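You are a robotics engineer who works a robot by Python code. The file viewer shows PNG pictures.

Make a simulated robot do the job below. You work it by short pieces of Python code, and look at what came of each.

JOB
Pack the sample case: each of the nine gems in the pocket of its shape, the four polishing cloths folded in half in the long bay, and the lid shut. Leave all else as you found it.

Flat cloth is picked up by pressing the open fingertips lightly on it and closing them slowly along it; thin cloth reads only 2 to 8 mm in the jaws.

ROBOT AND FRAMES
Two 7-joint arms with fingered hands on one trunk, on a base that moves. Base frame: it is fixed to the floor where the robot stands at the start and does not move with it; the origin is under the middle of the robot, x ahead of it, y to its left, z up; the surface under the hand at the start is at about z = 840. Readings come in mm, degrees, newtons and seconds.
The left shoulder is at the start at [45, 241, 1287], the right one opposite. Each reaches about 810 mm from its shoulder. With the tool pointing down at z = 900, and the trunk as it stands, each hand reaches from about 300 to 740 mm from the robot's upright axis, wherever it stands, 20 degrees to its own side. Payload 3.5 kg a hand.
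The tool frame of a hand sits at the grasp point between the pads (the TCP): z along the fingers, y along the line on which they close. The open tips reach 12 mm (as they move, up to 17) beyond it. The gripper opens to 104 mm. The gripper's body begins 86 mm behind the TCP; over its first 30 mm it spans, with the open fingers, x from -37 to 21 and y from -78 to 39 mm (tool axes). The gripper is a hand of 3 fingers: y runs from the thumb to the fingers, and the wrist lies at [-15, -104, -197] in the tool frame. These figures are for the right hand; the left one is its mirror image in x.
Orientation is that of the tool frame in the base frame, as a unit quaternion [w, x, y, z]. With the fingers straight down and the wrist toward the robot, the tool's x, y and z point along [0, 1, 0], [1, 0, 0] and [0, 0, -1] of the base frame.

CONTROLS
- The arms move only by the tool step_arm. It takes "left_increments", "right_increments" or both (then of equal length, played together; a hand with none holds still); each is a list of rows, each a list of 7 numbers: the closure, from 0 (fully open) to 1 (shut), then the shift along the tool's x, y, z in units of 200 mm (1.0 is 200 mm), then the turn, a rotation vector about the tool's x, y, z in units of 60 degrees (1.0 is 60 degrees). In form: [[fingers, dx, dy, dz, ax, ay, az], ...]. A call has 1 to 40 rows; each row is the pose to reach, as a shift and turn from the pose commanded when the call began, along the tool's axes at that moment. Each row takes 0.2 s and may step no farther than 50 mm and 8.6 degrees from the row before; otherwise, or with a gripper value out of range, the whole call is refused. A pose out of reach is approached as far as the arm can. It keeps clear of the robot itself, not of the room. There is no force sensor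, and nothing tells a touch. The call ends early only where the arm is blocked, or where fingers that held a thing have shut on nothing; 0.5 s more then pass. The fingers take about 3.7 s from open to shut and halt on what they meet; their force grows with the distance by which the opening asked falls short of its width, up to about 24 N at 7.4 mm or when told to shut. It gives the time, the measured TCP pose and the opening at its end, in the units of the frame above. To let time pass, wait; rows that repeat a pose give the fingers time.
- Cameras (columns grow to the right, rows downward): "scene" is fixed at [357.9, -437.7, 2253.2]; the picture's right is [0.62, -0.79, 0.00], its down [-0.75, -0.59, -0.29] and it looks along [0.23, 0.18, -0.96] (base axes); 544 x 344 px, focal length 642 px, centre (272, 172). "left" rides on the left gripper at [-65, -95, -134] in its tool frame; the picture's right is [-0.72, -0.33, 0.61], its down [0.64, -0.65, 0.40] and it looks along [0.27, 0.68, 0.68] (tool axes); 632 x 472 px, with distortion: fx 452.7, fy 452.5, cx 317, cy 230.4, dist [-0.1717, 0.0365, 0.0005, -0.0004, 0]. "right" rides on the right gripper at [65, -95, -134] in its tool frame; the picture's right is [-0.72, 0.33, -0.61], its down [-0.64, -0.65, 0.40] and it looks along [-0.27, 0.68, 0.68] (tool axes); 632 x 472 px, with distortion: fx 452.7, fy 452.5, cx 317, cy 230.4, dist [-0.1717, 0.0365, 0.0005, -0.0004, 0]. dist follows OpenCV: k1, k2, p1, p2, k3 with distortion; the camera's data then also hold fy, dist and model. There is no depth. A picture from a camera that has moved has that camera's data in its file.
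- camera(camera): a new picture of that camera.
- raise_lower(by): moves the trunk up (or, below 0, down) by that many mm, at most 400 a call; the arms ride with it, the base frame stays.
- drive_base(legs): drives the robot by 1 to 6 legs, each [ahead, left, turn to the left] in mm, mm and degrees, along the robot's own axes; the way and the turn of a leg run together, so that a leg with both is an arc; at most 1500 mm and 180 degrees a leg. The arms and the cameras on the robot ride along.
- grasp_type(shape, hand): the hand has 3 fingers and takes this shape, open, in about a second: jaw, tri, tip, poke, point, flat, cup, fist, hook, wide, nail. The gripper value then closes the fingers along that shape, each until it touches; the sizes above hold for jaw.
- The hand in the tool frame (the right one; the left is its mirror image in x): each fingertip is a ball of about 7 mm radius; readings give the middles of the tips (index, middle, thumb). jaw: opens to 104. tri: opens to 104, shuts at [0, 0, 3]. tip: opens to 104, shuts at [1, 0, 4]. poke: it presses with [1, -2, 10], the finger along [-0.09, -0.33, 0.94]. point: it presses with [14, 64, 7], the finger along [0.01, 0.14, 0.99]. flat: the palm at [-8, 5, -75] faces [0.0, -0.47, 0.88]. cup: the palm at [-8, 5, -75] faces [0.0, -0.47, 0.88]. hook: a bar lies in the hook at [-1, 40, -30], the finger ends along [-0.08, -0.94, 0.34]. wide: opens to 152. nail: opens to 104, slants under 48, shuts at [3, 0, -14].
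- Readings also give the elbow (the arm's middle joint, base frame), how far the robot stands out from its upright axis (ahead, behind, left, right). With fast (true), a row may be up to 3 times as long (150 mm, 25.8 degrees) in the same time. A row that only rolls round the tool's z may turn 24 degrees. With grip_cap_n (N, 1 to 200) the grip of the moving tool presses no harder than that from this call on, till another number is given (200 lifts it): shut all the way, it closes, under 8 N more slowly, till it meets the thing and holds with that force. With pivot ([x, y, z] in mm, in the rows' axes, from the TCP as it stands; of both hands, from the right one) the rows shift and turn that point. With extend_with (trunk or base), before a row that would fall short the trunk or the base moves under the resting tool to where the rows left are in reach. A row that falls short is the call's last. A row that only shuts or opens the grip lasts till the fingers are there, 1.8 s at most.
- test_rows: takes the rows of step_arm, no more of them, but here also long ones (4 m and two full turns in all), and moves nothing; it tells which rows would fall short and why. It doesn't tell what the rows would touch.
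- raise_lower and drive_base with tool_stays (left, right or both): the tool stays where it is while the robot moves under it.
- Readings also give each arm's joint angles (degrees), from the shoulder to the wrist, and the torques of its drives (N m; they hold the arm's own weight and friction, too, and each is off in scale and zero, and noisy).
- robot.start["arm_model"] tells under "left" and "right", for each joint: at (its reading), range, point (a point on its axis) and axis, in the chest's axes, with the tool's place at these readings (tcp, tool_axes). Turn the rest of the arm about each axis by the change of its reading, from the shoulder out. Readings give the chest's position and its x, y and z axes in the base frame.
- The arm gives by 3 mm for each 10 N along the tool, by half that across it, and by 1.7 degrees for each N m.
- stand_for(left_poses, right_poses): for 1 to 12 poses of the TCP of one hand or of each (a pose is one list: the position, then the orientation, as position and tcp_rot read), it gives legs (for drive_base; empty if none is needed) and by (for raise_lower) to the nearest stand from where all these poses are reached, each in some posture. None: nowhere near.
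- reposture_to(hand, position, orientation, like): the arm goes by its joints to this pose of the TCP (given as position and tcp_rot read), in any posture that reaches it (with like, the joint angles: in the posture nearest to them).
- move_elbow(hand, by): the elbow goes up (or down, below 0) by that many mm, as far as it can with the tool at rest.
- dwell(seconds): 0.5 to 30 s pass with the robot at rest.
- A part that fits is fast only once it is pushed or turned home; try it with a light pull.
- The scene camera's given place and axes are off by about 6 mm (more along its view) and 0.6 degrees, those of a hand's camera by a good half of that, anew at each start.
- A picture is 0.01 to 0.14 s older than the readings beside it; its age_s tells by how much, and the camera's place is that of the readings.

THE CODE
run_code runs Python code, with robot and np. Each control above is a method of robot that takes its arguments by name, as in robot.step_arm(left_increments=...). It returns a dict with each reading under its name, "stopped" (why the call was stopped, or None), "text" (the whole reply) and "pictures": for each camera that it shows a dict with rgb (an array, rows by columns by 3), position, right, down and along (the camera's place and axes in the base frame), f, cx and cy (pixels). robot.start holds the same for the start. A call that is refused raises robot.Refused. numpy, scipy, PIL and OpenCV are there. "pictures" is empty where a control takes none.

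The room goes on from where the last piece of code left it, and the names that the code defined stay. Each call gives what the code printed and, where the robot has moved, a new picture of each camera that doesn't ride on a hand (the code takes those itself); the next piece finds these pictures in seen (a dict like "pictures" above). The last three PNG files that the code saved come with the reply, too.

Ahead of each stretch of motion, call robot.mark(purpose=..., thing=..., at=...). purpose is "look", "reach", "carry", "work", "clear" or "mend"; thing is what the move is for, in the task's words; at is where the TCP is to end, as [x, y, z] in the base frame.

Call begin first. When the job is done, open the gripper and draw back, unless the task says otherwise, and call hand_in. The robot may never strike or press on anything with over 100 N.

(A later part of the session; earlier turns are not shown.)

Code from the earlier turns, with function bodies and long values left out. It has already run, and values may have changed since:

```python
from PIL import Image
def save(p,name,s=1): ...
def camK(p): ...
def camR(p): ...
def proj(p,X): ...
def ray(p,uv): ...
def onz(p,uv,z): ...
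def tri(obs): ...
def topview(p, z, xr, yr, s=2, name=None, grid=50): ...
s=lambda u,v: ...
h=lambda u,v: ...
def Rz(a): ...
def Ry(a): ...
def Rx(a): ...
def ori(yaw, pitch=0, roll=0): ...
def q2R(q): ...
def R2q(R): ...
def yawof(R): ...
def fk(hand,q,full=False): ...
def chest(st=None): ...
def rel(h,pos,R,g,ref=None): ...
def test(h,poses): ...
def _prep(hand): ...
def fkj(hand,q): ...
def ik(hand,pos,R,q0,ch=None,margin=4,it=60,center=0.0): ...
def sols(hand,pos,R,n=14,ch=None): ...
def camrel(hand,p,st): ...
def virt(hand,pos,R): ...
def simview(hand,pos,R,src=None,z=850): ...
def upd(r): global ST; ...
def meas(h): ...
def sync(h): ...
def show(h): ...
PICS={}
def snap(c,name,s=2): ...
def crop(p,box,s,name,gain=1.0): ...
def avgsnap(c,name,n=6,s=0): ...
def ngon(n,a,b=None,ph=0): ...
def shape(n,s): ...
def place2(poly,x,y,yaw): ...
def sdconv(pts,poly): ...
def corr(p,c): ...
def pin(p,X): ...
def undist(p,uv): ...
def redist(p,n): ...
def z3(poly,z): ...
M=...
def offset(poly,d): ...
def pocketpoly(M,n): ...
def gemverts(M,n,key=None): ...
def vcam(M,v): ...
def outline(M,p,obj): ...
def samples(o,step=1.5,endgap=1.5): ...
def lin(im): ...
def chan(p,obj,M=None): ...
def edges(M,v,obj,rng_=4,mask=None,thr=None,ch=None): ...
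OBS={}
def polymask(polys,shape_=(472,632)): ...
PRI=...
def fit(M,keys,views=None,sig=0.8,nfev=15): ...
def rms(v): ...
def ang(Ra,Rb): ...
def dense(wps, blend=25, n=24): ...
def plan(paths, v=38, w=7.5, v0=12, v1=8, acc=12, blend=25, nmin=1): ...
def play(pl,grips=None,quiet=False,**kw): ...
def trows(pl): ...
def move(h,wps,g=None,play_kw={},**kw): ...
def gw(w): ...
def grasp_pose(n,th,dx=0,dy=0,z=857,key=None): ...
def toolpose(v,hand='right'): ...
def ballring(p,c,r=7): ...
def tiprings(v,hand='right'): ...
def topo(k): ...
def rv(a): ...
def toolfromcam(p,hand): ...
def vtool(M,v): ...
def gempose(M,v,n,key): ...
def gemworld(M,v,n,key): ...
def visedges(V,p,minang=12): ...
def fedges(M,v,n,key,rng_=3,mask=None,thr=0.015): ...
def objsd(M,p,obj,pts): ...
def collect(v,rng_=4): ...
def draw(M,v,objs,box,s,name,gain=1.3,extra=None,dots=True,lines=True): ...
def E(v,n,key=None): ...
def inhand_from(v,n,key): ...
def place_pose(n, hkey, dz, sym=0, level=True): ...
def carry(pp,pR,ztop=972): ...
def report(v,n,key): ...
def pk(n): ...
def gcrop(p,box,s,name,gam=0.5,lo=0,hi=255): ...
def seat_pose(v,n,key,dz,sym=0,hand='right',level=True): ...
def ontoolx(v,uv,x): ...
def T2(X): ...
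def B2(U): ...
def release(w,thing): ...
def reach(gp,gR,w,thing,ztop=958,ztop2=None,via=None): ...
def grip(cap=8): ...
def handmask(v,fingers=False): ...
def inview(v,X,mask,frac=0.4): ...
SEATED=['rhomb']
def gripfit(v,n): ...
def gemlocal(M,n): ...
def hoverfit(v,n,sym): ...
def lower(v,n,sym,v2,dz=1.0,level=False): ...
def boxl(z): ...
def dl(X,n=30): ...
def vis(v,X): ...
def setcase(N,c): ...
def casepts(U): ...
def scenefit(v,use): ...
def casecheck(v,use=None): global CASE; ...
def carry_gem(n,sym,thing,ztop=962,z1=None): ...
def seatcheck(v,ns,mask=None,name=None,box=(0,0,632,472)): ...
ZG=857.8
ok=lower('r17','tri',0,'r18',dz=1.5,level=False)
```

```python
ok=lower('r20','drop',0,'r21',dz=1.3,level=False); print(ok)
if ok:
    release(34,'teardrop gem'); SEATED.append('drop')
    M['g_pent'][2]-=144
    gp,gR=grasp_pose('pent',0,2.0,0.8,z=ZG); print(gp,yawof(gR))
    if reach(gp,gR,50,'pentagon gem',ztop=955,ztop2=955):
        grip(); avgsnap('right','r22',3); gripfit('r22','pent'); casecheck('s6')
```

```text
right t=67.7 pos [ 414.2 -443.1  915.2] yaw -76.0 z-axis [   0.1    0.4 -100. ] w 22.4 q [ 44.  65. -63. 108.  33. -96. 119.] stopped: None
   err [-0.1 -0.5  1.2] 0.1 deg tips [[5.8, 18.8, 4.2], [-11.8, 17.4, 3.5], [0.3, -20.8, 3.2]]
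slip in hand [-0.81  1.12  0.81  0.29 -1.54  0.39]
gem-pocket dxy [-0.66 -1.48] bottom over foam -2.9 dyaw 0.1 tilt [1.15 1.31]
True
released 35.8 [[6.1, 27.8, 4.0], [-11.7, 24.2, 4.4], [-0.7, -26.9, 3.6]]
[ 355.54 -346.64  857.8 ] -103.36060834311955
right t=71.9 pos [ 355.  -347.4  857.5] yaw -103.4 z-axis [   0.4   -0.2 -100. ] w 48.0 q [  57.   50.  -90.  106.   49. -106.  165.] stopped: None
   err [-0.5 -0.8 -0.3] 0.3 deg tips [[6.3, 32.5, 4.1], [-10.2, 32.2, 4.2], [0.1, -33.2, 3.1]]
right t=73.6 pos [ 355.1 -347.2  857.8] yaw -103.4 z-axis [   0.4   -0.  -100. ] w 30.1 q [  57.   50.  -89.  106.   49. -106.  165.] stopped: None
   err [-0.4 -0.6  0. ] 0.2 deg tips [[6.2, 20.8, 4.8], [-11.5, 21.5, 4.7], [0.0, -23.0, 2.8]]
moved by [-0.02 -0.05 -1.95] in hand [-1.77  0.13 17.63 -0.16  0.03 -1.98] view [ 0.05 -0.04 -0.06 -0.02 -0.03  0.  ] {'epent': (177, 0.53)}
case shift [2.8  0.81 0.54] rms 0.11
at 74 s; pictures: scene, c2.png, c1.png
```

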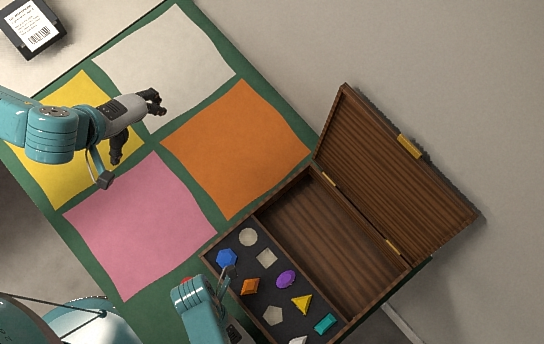

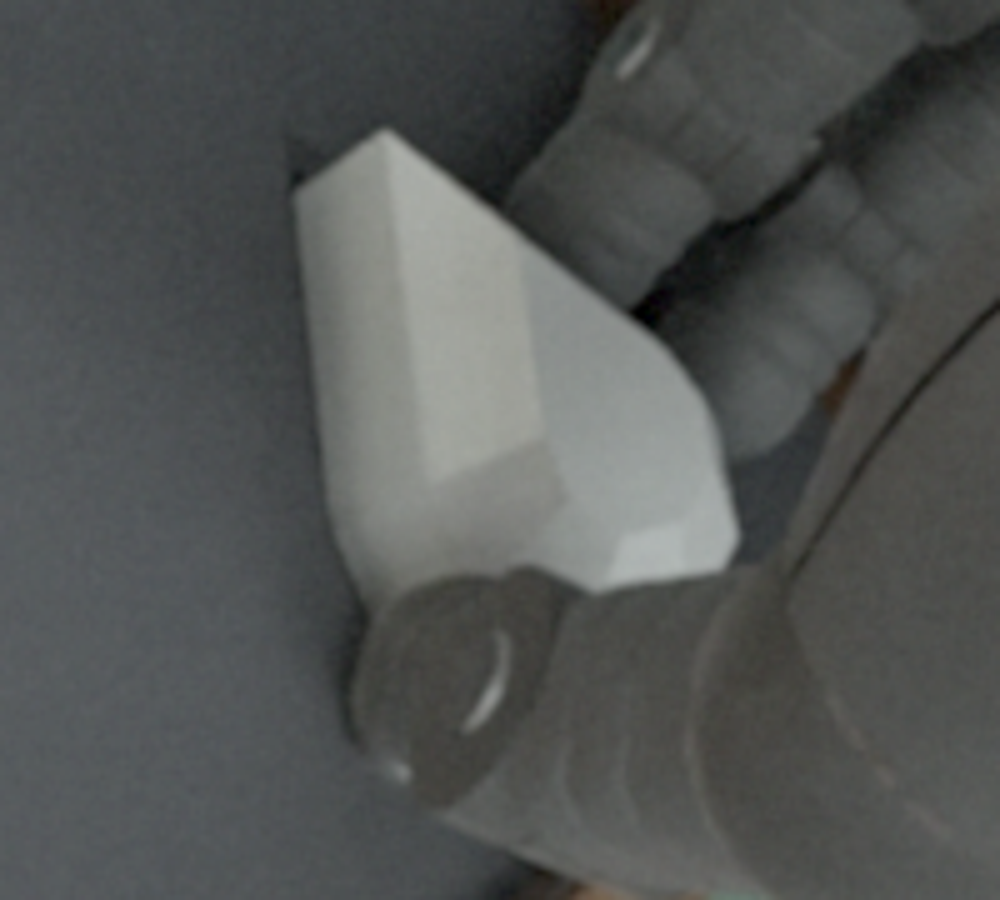

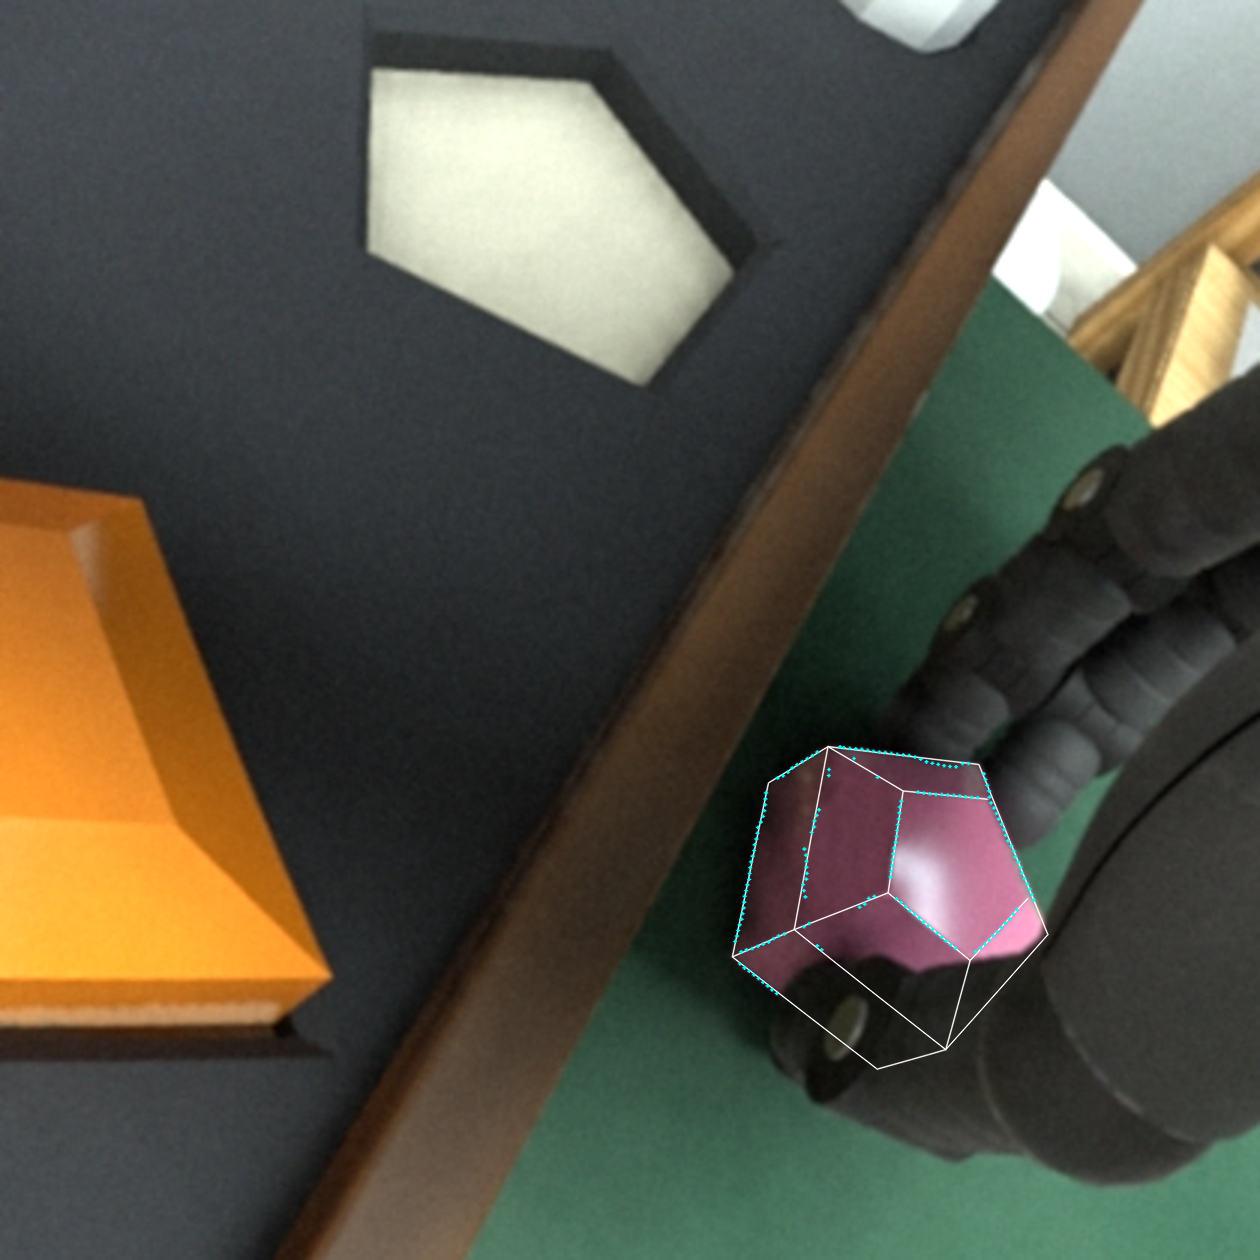

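```python
if carry_gem('pent',-72,'pentagon gem',ztop=960):
    avgsnap('right','r23',4); hoverfit('r23','pent',-72); seatcheck('r23',['tri','oval'],handmask('r23',True))
```

```text
[ 437.31 -369.05  924.77] -81.30039953849862
right t=76.0 pos [ 437.5 -369.4  924.8] yaw -81.3 z-axis [   0.2   -0.4 -100. ] w 30.1 q [  70.   54.  -91.  105.   45. -102.  136.] stopped: None
   err [ 0.2 -0.4  0. ] 0.2 deg tips [[6.2, 20.8, 4.8], [-11.5, 21.5, 4.7], [0.0, -23.0, 2.8]]
in hand [-1.77 -0.11 17.65  0.1   0.59 -1.61] view [-0.  0.  0. -0.  0.  0.] {'epent': (188, 0.38)}
gem-pocket dxy [0.37 1.13] bottom over foam 6.2 dyaw -71.5 tilt [-0.07 -0.46]
tri 128 dxy [1.6  0.47] above floor -0.2 tilt [-0.24  0.03] dyaw 0.1
oval 244 dxy [0.41 0.48] above floor 0.4 tilt [0.07 0.  ] dyaw -0.7
at 76 s; pictures: scene, c1.png
```

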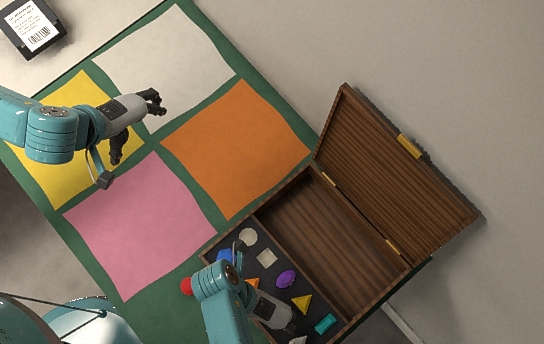

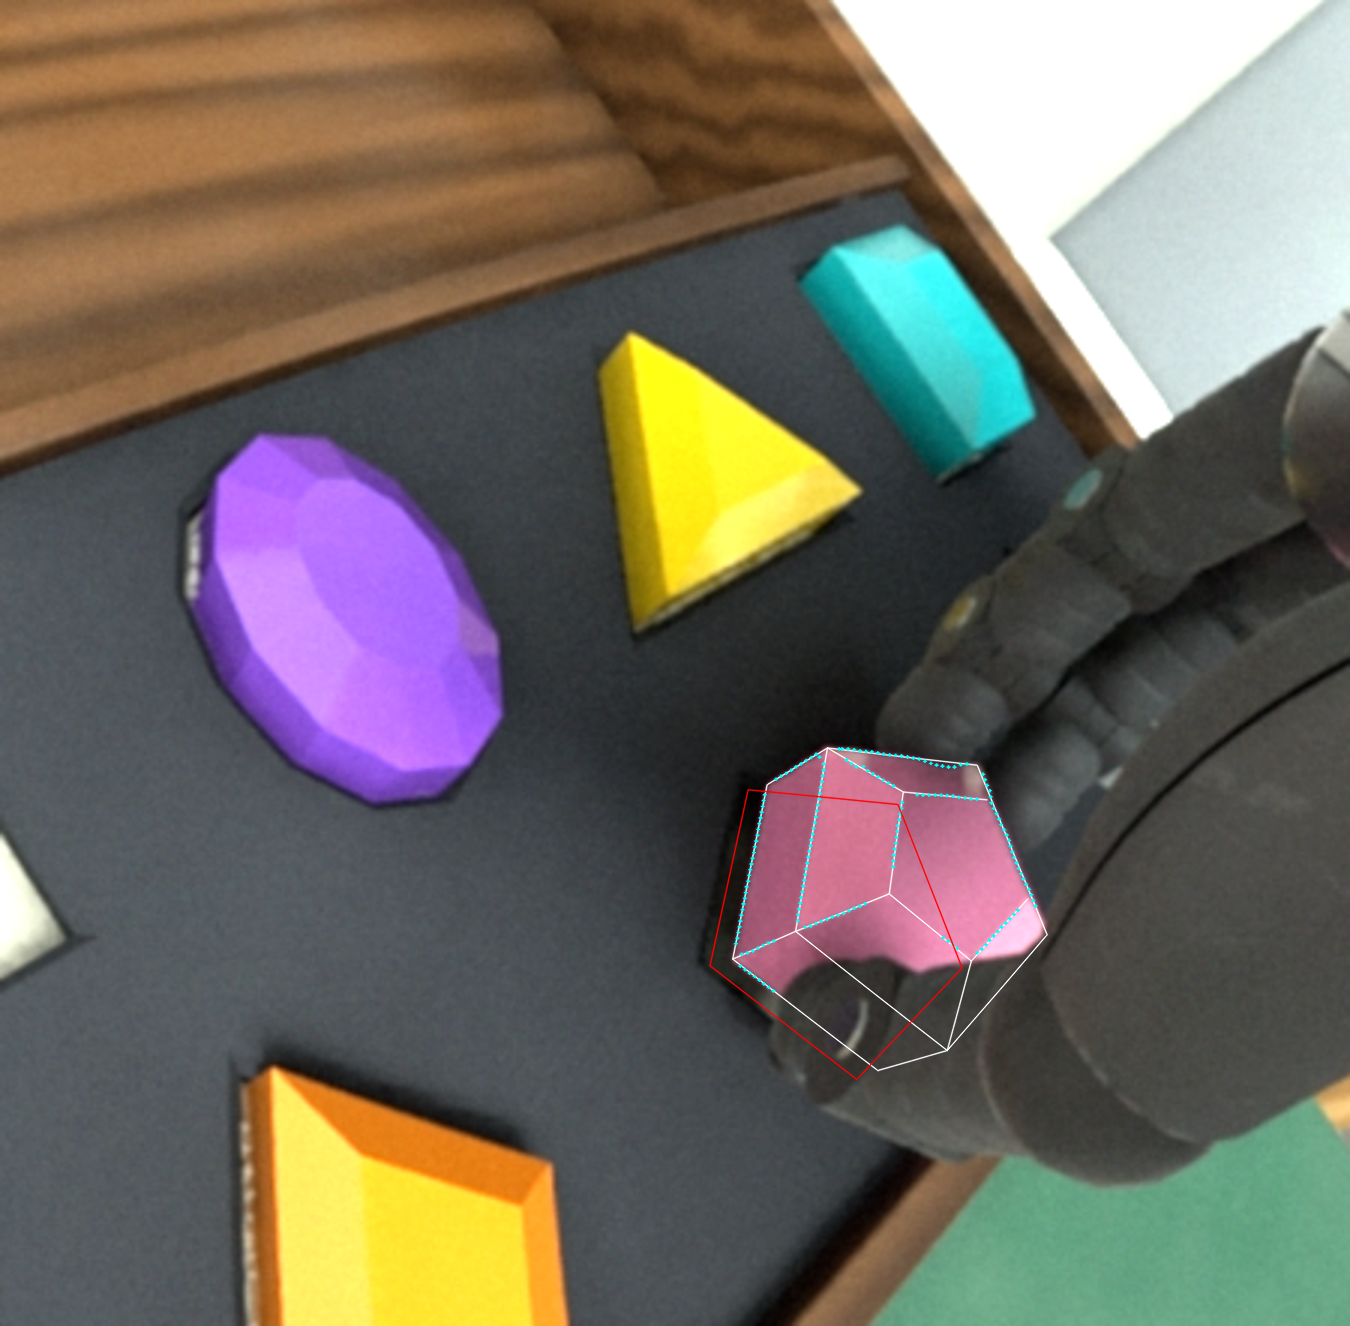

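```python
v='r23'; PRI['v_r23']=(M['v_r20']*0.7,np.array([.5,.5,.5,.08,.08,.08]))
for rg in (4,2.5):
    OBS[v,('p','square')]=edges(M,v,('p','square'),rg,None); fit(M,['v_r23','h_pent'],[v])
print(M['v_r23'],rms(v)); report(v,'pent','h_pent')
ok=lower('r23','pent',-72,'r24',dz=1.8,level=False); print(ok)
if ok:
    release(42,'pentagon gem'); SEATED.append('pent')
    print(M['g_round'])
    # closing line at -47 deg to the case: thumb on a flat of the 12-sided gem
    gp,gR=grasp_pose('round',-75,2.0,0.0,z=ZG); print(gp,yawof(gR))
```

```text
[ 1.08  0.29  0.29  0.01 -0.07  0.05] {'epent': (188, 0.38), 'psquare': (46, 0.1)}
gem-pocket dxy [-0.81  0.52] bottom over foam 6.7 dyaw -71.5 tilt [ 0.01 -0.42]
right t=77.1 pos [ 437.8 -369.8  915. ] yaw -81.7 z-axis [   0.2   -0.4 -100. ] w 30.1 q [  69.   53.  -91.  104.   44. -100.  137.] stopped: None
   err [-0.3 -0.2  0. ] 0.2 deg tips [[6.2, 20.8, 4.8], [-11.5, 21.5, 4.7], [0.0, -23.0, 2.8]]
slip in hand [-0.36  0.44  0.38 -0.47 -0.25 -0.02]
gem-pocket dxy [-0.85 -0.23] bottom over foam -3.4 dyaw -72.0 tilt [ 0.41 -0.13]
True
released 40.6 [[5.8, 27.5, 4.1], [-11.5, 28.3, 4.3], [-0.2, -29.9, 3.3]]
[ 377.59 -185.1    14.6 ]
[ 379.33 -184.11  857.8 ] -60.404320554922066
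at 78 s; pictures: scene, c2.png
```

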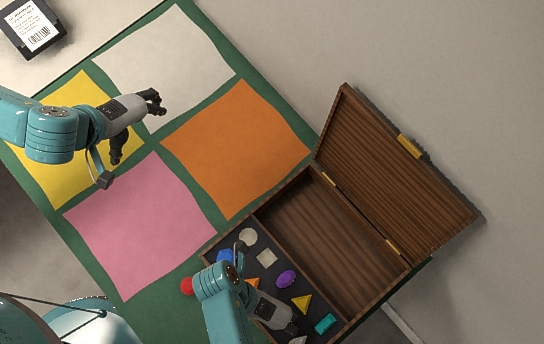

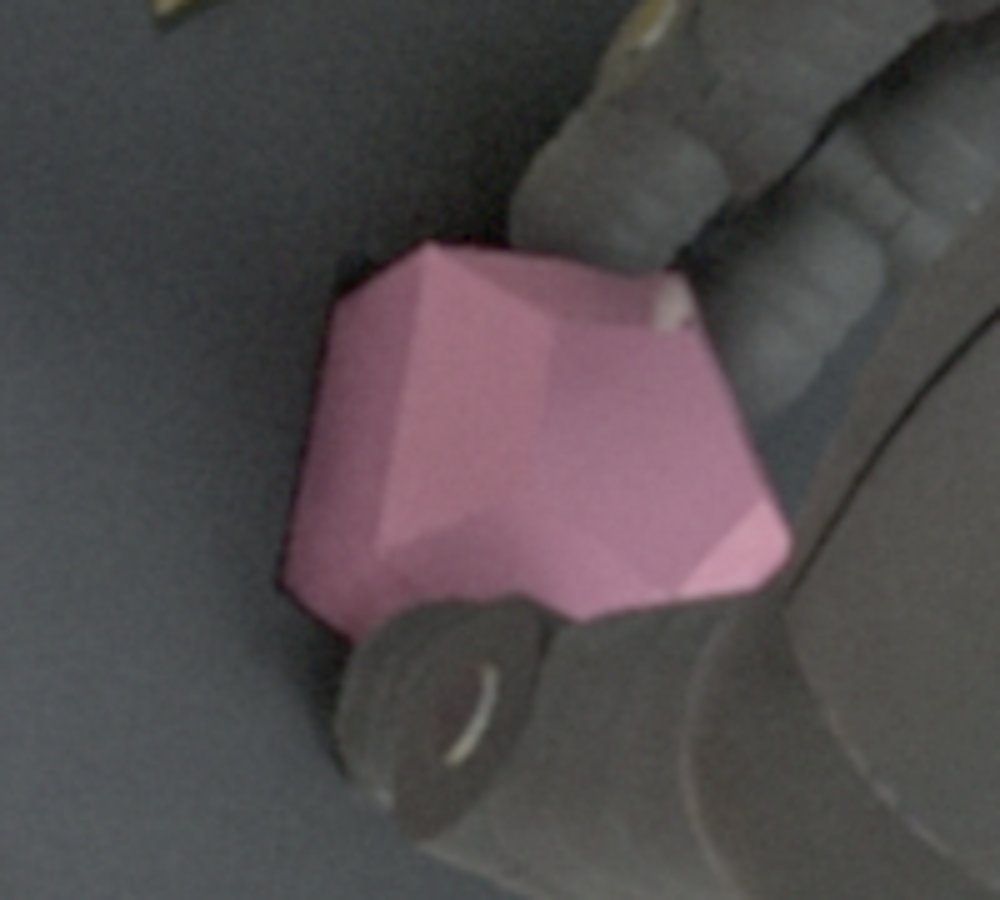

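```python
gp,gR=grasp_pose('round',-72,1.5,0.0,z=ZG); print(gp,yawof(gR))
if reach(gp,gR,48,'round gem',ztop=955,ztop2=960):
    grip(); avgsnap('right','r25',3); gripfit('r25','round'); casecheck('s7')
    save(PICS['r25'],'c3.png',2)
```

```text
[ 378.86 -184.29  857.8 ] -57.40432055492205
right t=81.0 pos [ 378.5 -184.3  857.3] yaw -57.4 z-axis [   0.1   -0.4 -100. ] w 46.7 q [  68.   29. -109.  110.   38. -103.  150.] stopped: None
   err [-0.4 -0.  -0.5] 0.2 deg tips [[5.6, 30.8, 4.0], [-10.8, 32.0, 4.0], [-0.1, -31.8, 3.8]]
right t=82.3 pos [ 378.6 -184.2  857.6] yaw -57.4 z-axis [   0.1   -0.4 -100. ] w 32.0 q [  68.   29. -109.  111.   38. -103.  150.] stopped: None
   err [-0.3  0.1 -0.2] 0.2 deg tips [[7.1, 23.4, 3.8], [-10.6, 22.9, 4.2], [-0.7, -25.0, 3.7]]
moved by [ 0.53  1.57 -0.07] in hand [-0.65  0.02 17.16  0.1   0.13 71.75] view [-0.03  0.02  0.03 -0.02 -0.04  0.  ] {'eround': (204, 0.58)}
case shift [3.27 1.09 0.69] rms 0.08
at 82 s; pictures: scene, c1.png, c3.png
```

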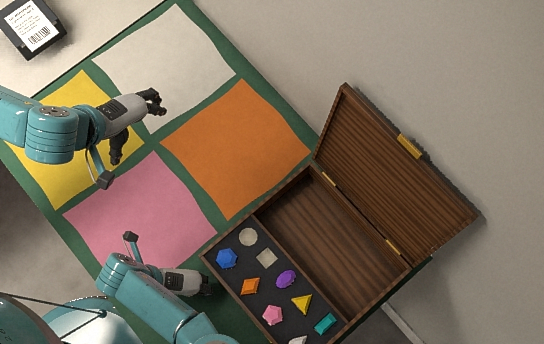

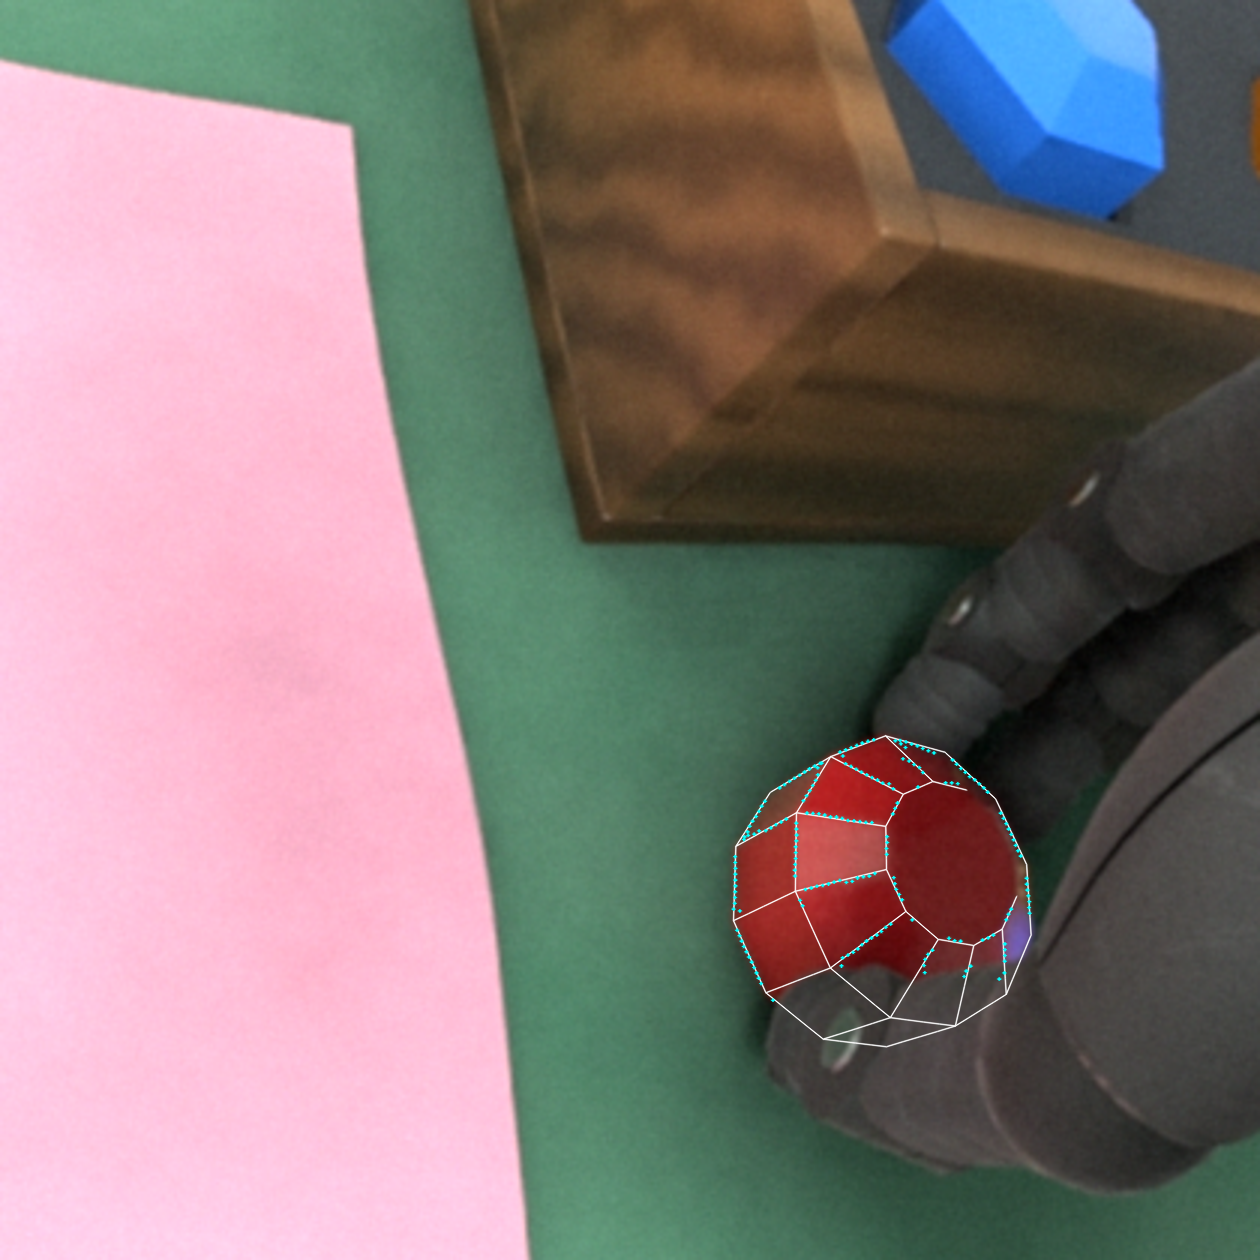

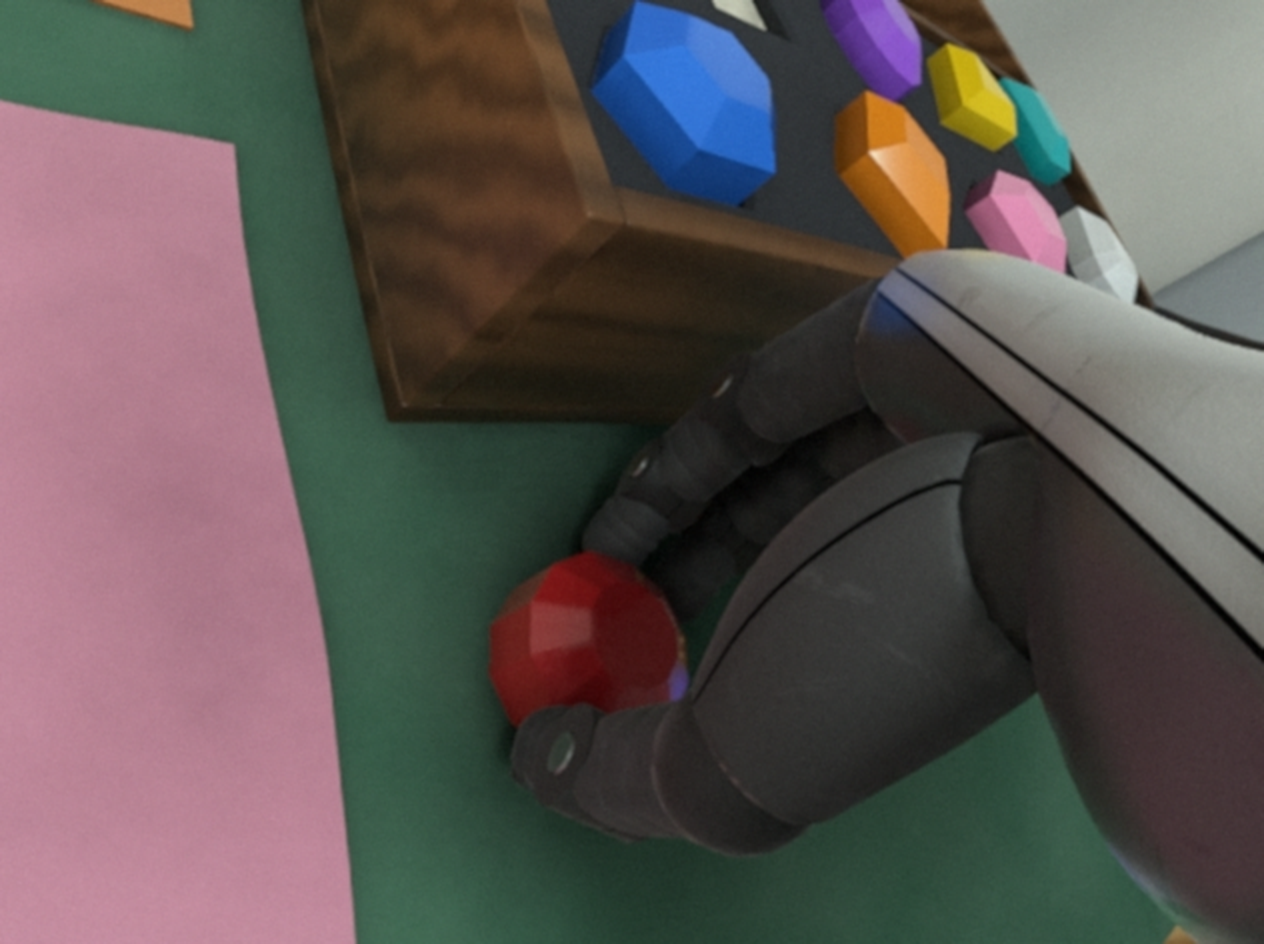

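```python
if carry_gem('round',30,'round gem',ztop=960):
    avgsnap('right','r26',4); hoverfit('r26','round',30); save(PICS['r26'],'c3.png',2)
```

```text
[ 534.25 -225.95  924.3 ] -52.87947072166725
right t=85.0 pos [ 534.6 -226.1  923.8] yaw -52.9 z-axis [  -0.1   -0.3 -100. ] w 31.4 q [  80.   30. -101.   89.   44.  -89.  120.] stopped: None
   err [ 0.3 -0.1 -0.5] 0.1 deg tips [[6.7, 22.9, 4.2], [-10.7, 22.0, 3.5], [1.3, -25.3, 3.2]]
in hand [-0.11 -0.74 16.74  0.39  0.17 71.36] view [ 0.  0.  0.  0.  0. -0.] {'eround': (199, 0.57)}
gem-pocket dxy [0.23 2.15] bottom over foam 6.1 dyaw 29.6 tilt [-0.04 -0.22]
at 85 s; pictures: scene, c1.png, c3.png
```

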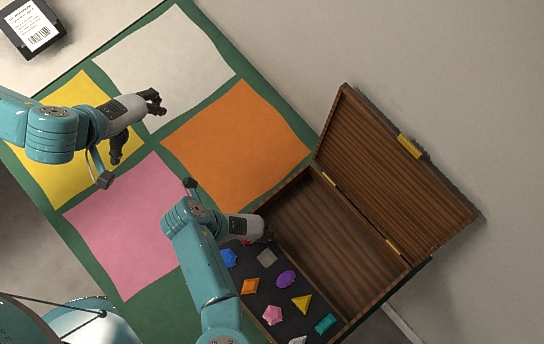

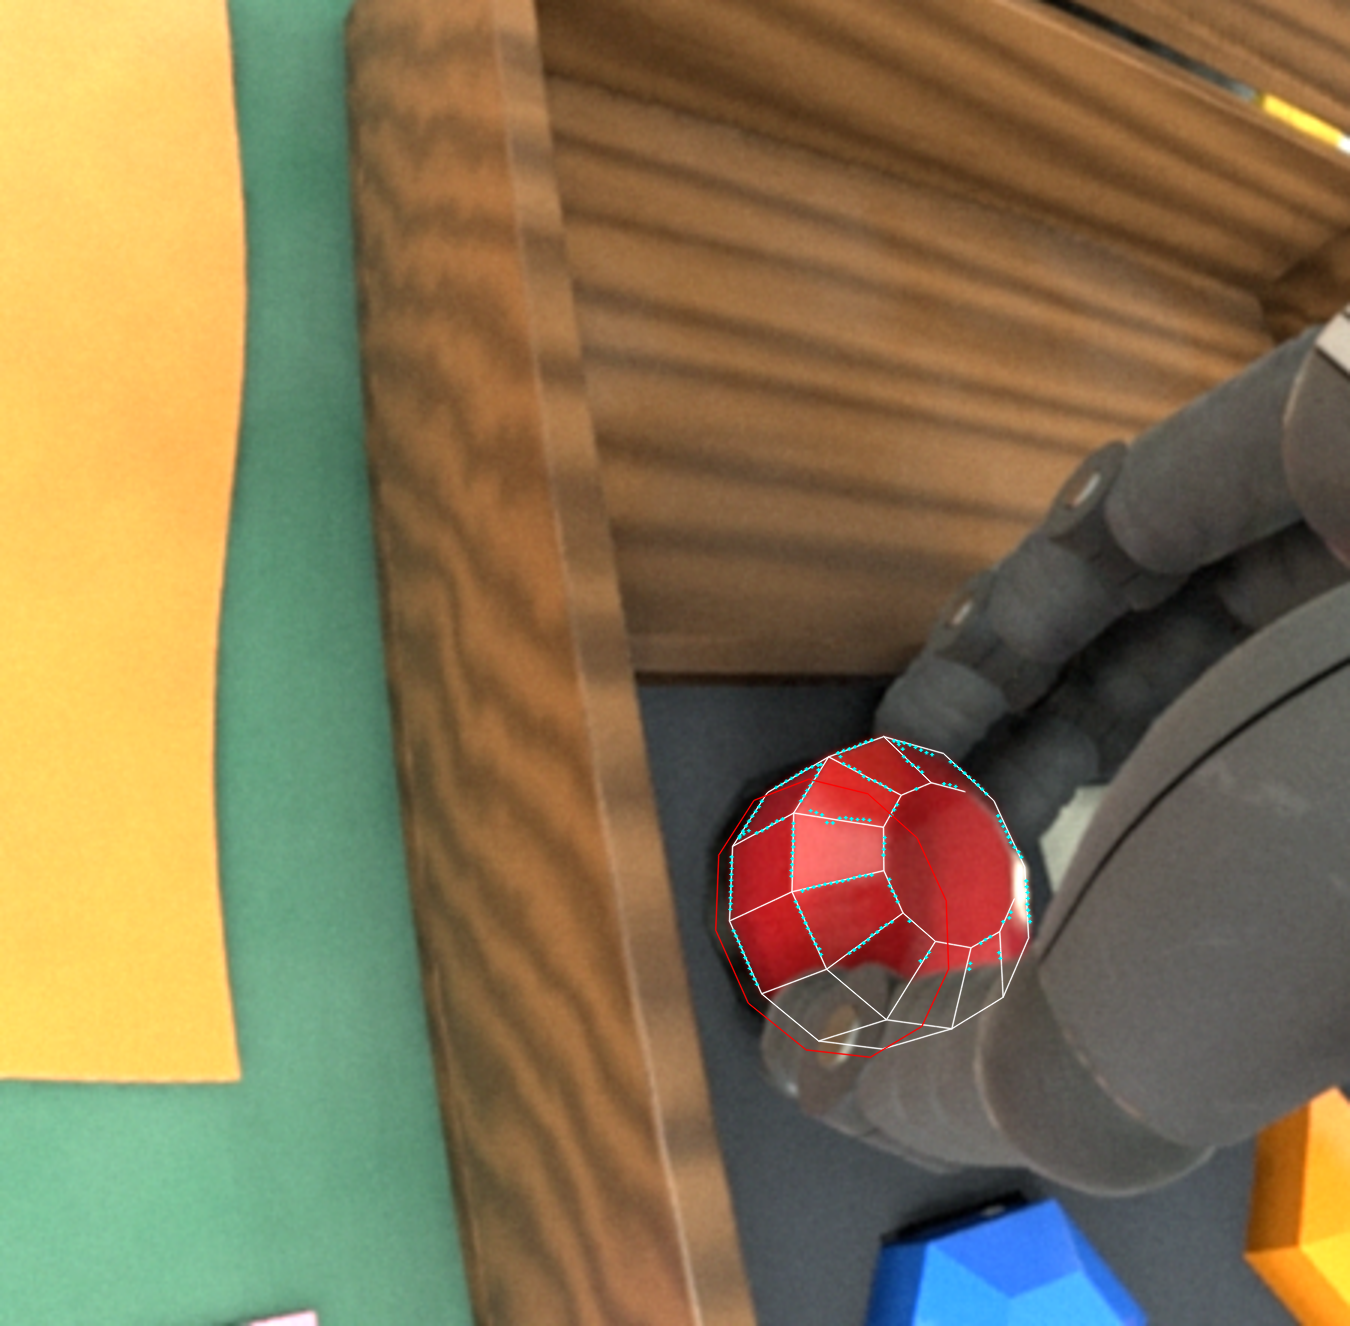

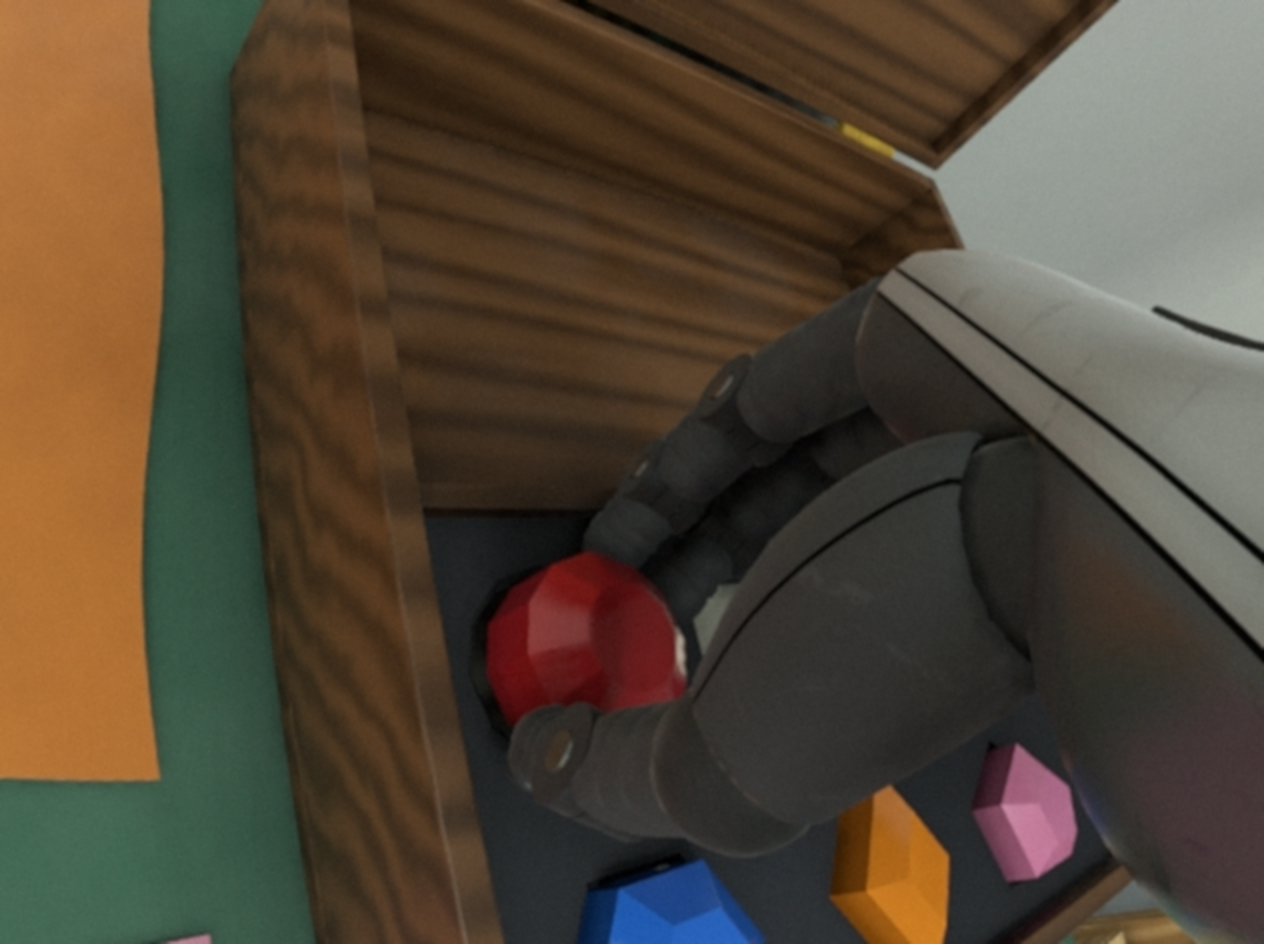

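```python
v='r26'; PRI['v_r26']=(M['v_r23']*0.6,np.array([.5,.5,.5,.08,.08,.08])); M['v_r26']=PRI['v_r26'][0].copy()
mk=~polymask([[(340,330),(340,300),(355,286),(364,286),(360,300),(350,325)]])
for rg in (4,2.5):
    OBS[v,('p','square')]=edges(M,v,('p','square'),rg,None,thr=0.025); q=OBS[v,('p','square')]; uv=redist(vcam(M,v),q); q=q[(uv[:,0]<364)&(uv[:,1]<322)&(uv[:,0]>344)]; OBS[v,('p','square')]=q
    fit(M,['v_r26','h_round'],[v])
print(M['v_r26'],rms(v)); report(v,'round','h_round')
draw(M,v,[('p','square')],(200,240,390,400),7,'c1.png',3.2,pk('round')+[(z3(offset(pocketpoly(M,'round'),1.5),M['pz'][0]+1.5),(0,255,0))]);
```

```text
[ 0.61  0.48  0.13  0.04 -0.04  0.02] {'eround': (199, 0.57), 'psquare': (15, 0.58)}
gem-pocket dxy [-0.59  1.63] bottom over foam 6.2 dyaw 29.6 tilt [ 0.   -0.19]
at 85 s; pictures: c1.png
```

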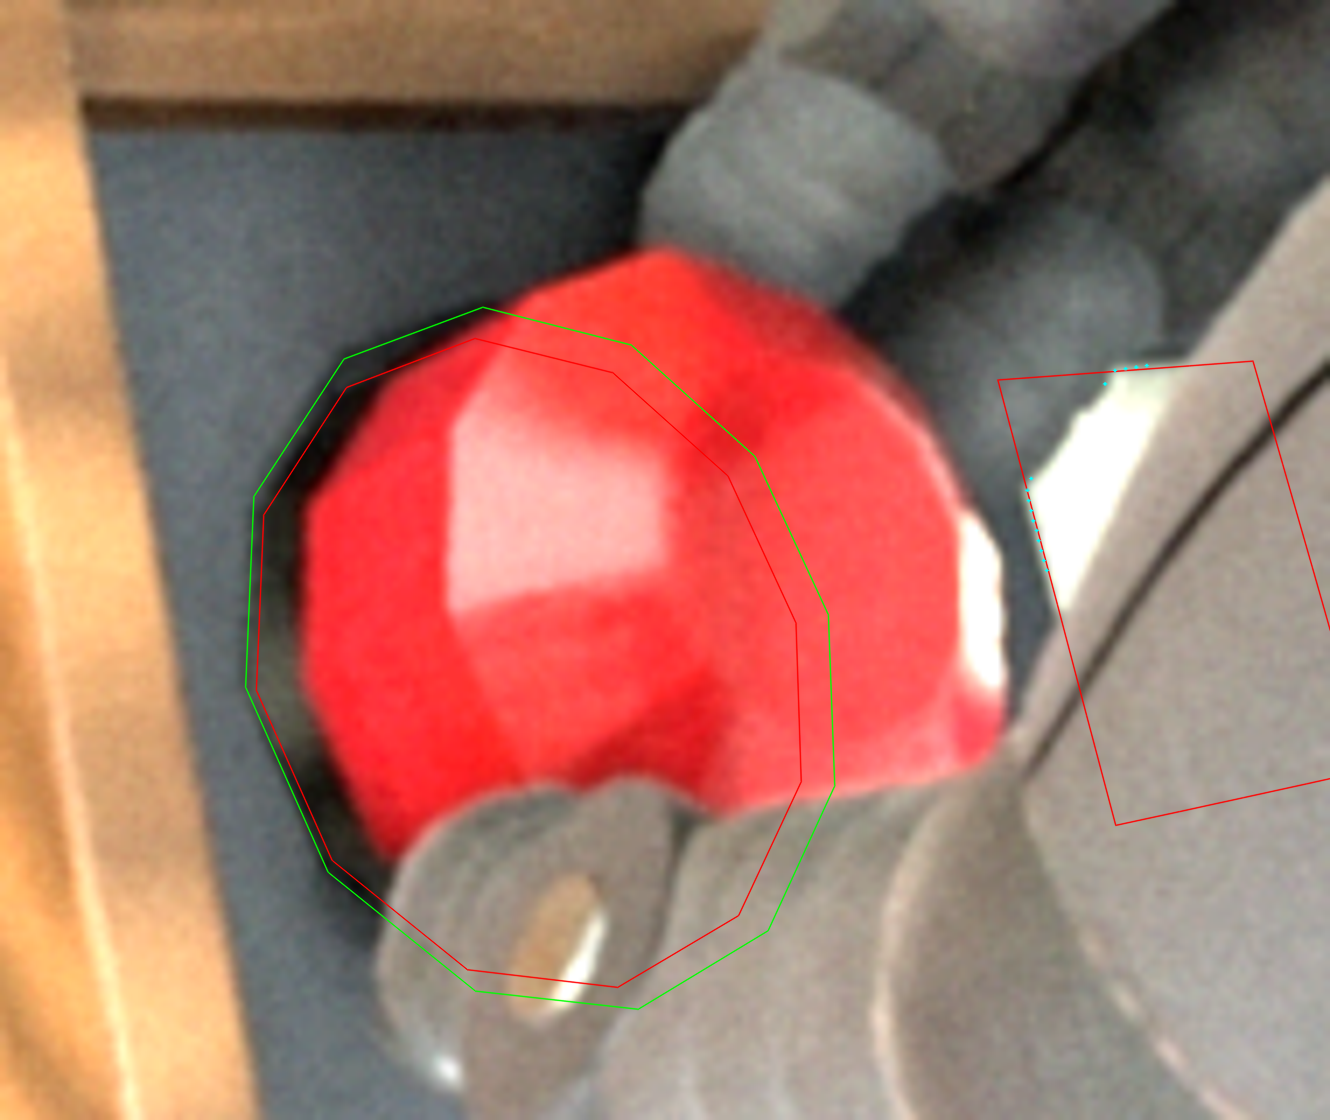

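```python
ok=lower('r26','round',30,'r27',dz=1.8,level=False); print(ok)
ims=[topview(vcam(M,v),841,(200,1000),(-150,750),0.9,None,grid=0) for v in ('r10','r19','r3','r11')]
Image.fromarray(np.vstack([np.hstack(ims[:2]),np.hstack(ims[2:])])).save('c1.png')
save(PICS['r19'],'c3.png',2)
```

```text
right t=85.9 pos [ 535.2 -227.4  916.7] yaw -52.4 z-axis [   0.1   -0.4 -100. ] w 31.4 q [  79.   30. -102.   88.   44.  -88.  120.] stopped: None
   err [0.4 0.2 1.8] 0.1 deg tips [[6.7, 22.9, 4.2], [-10.7, 22.0, 3.5], [0.2, -25.4, 3.4]]
slip in hand [-0.74  0.35 -0.04 -2.87  0.48  0.5 ]
gem-pocket dxy [-0.12 -0.6 ] bottom over foam -0.9 dyaw 30.6 tilt [2.44 1.19]
False
at 86 s; pictures: scene, c2.png, c1.png, c3.png
```

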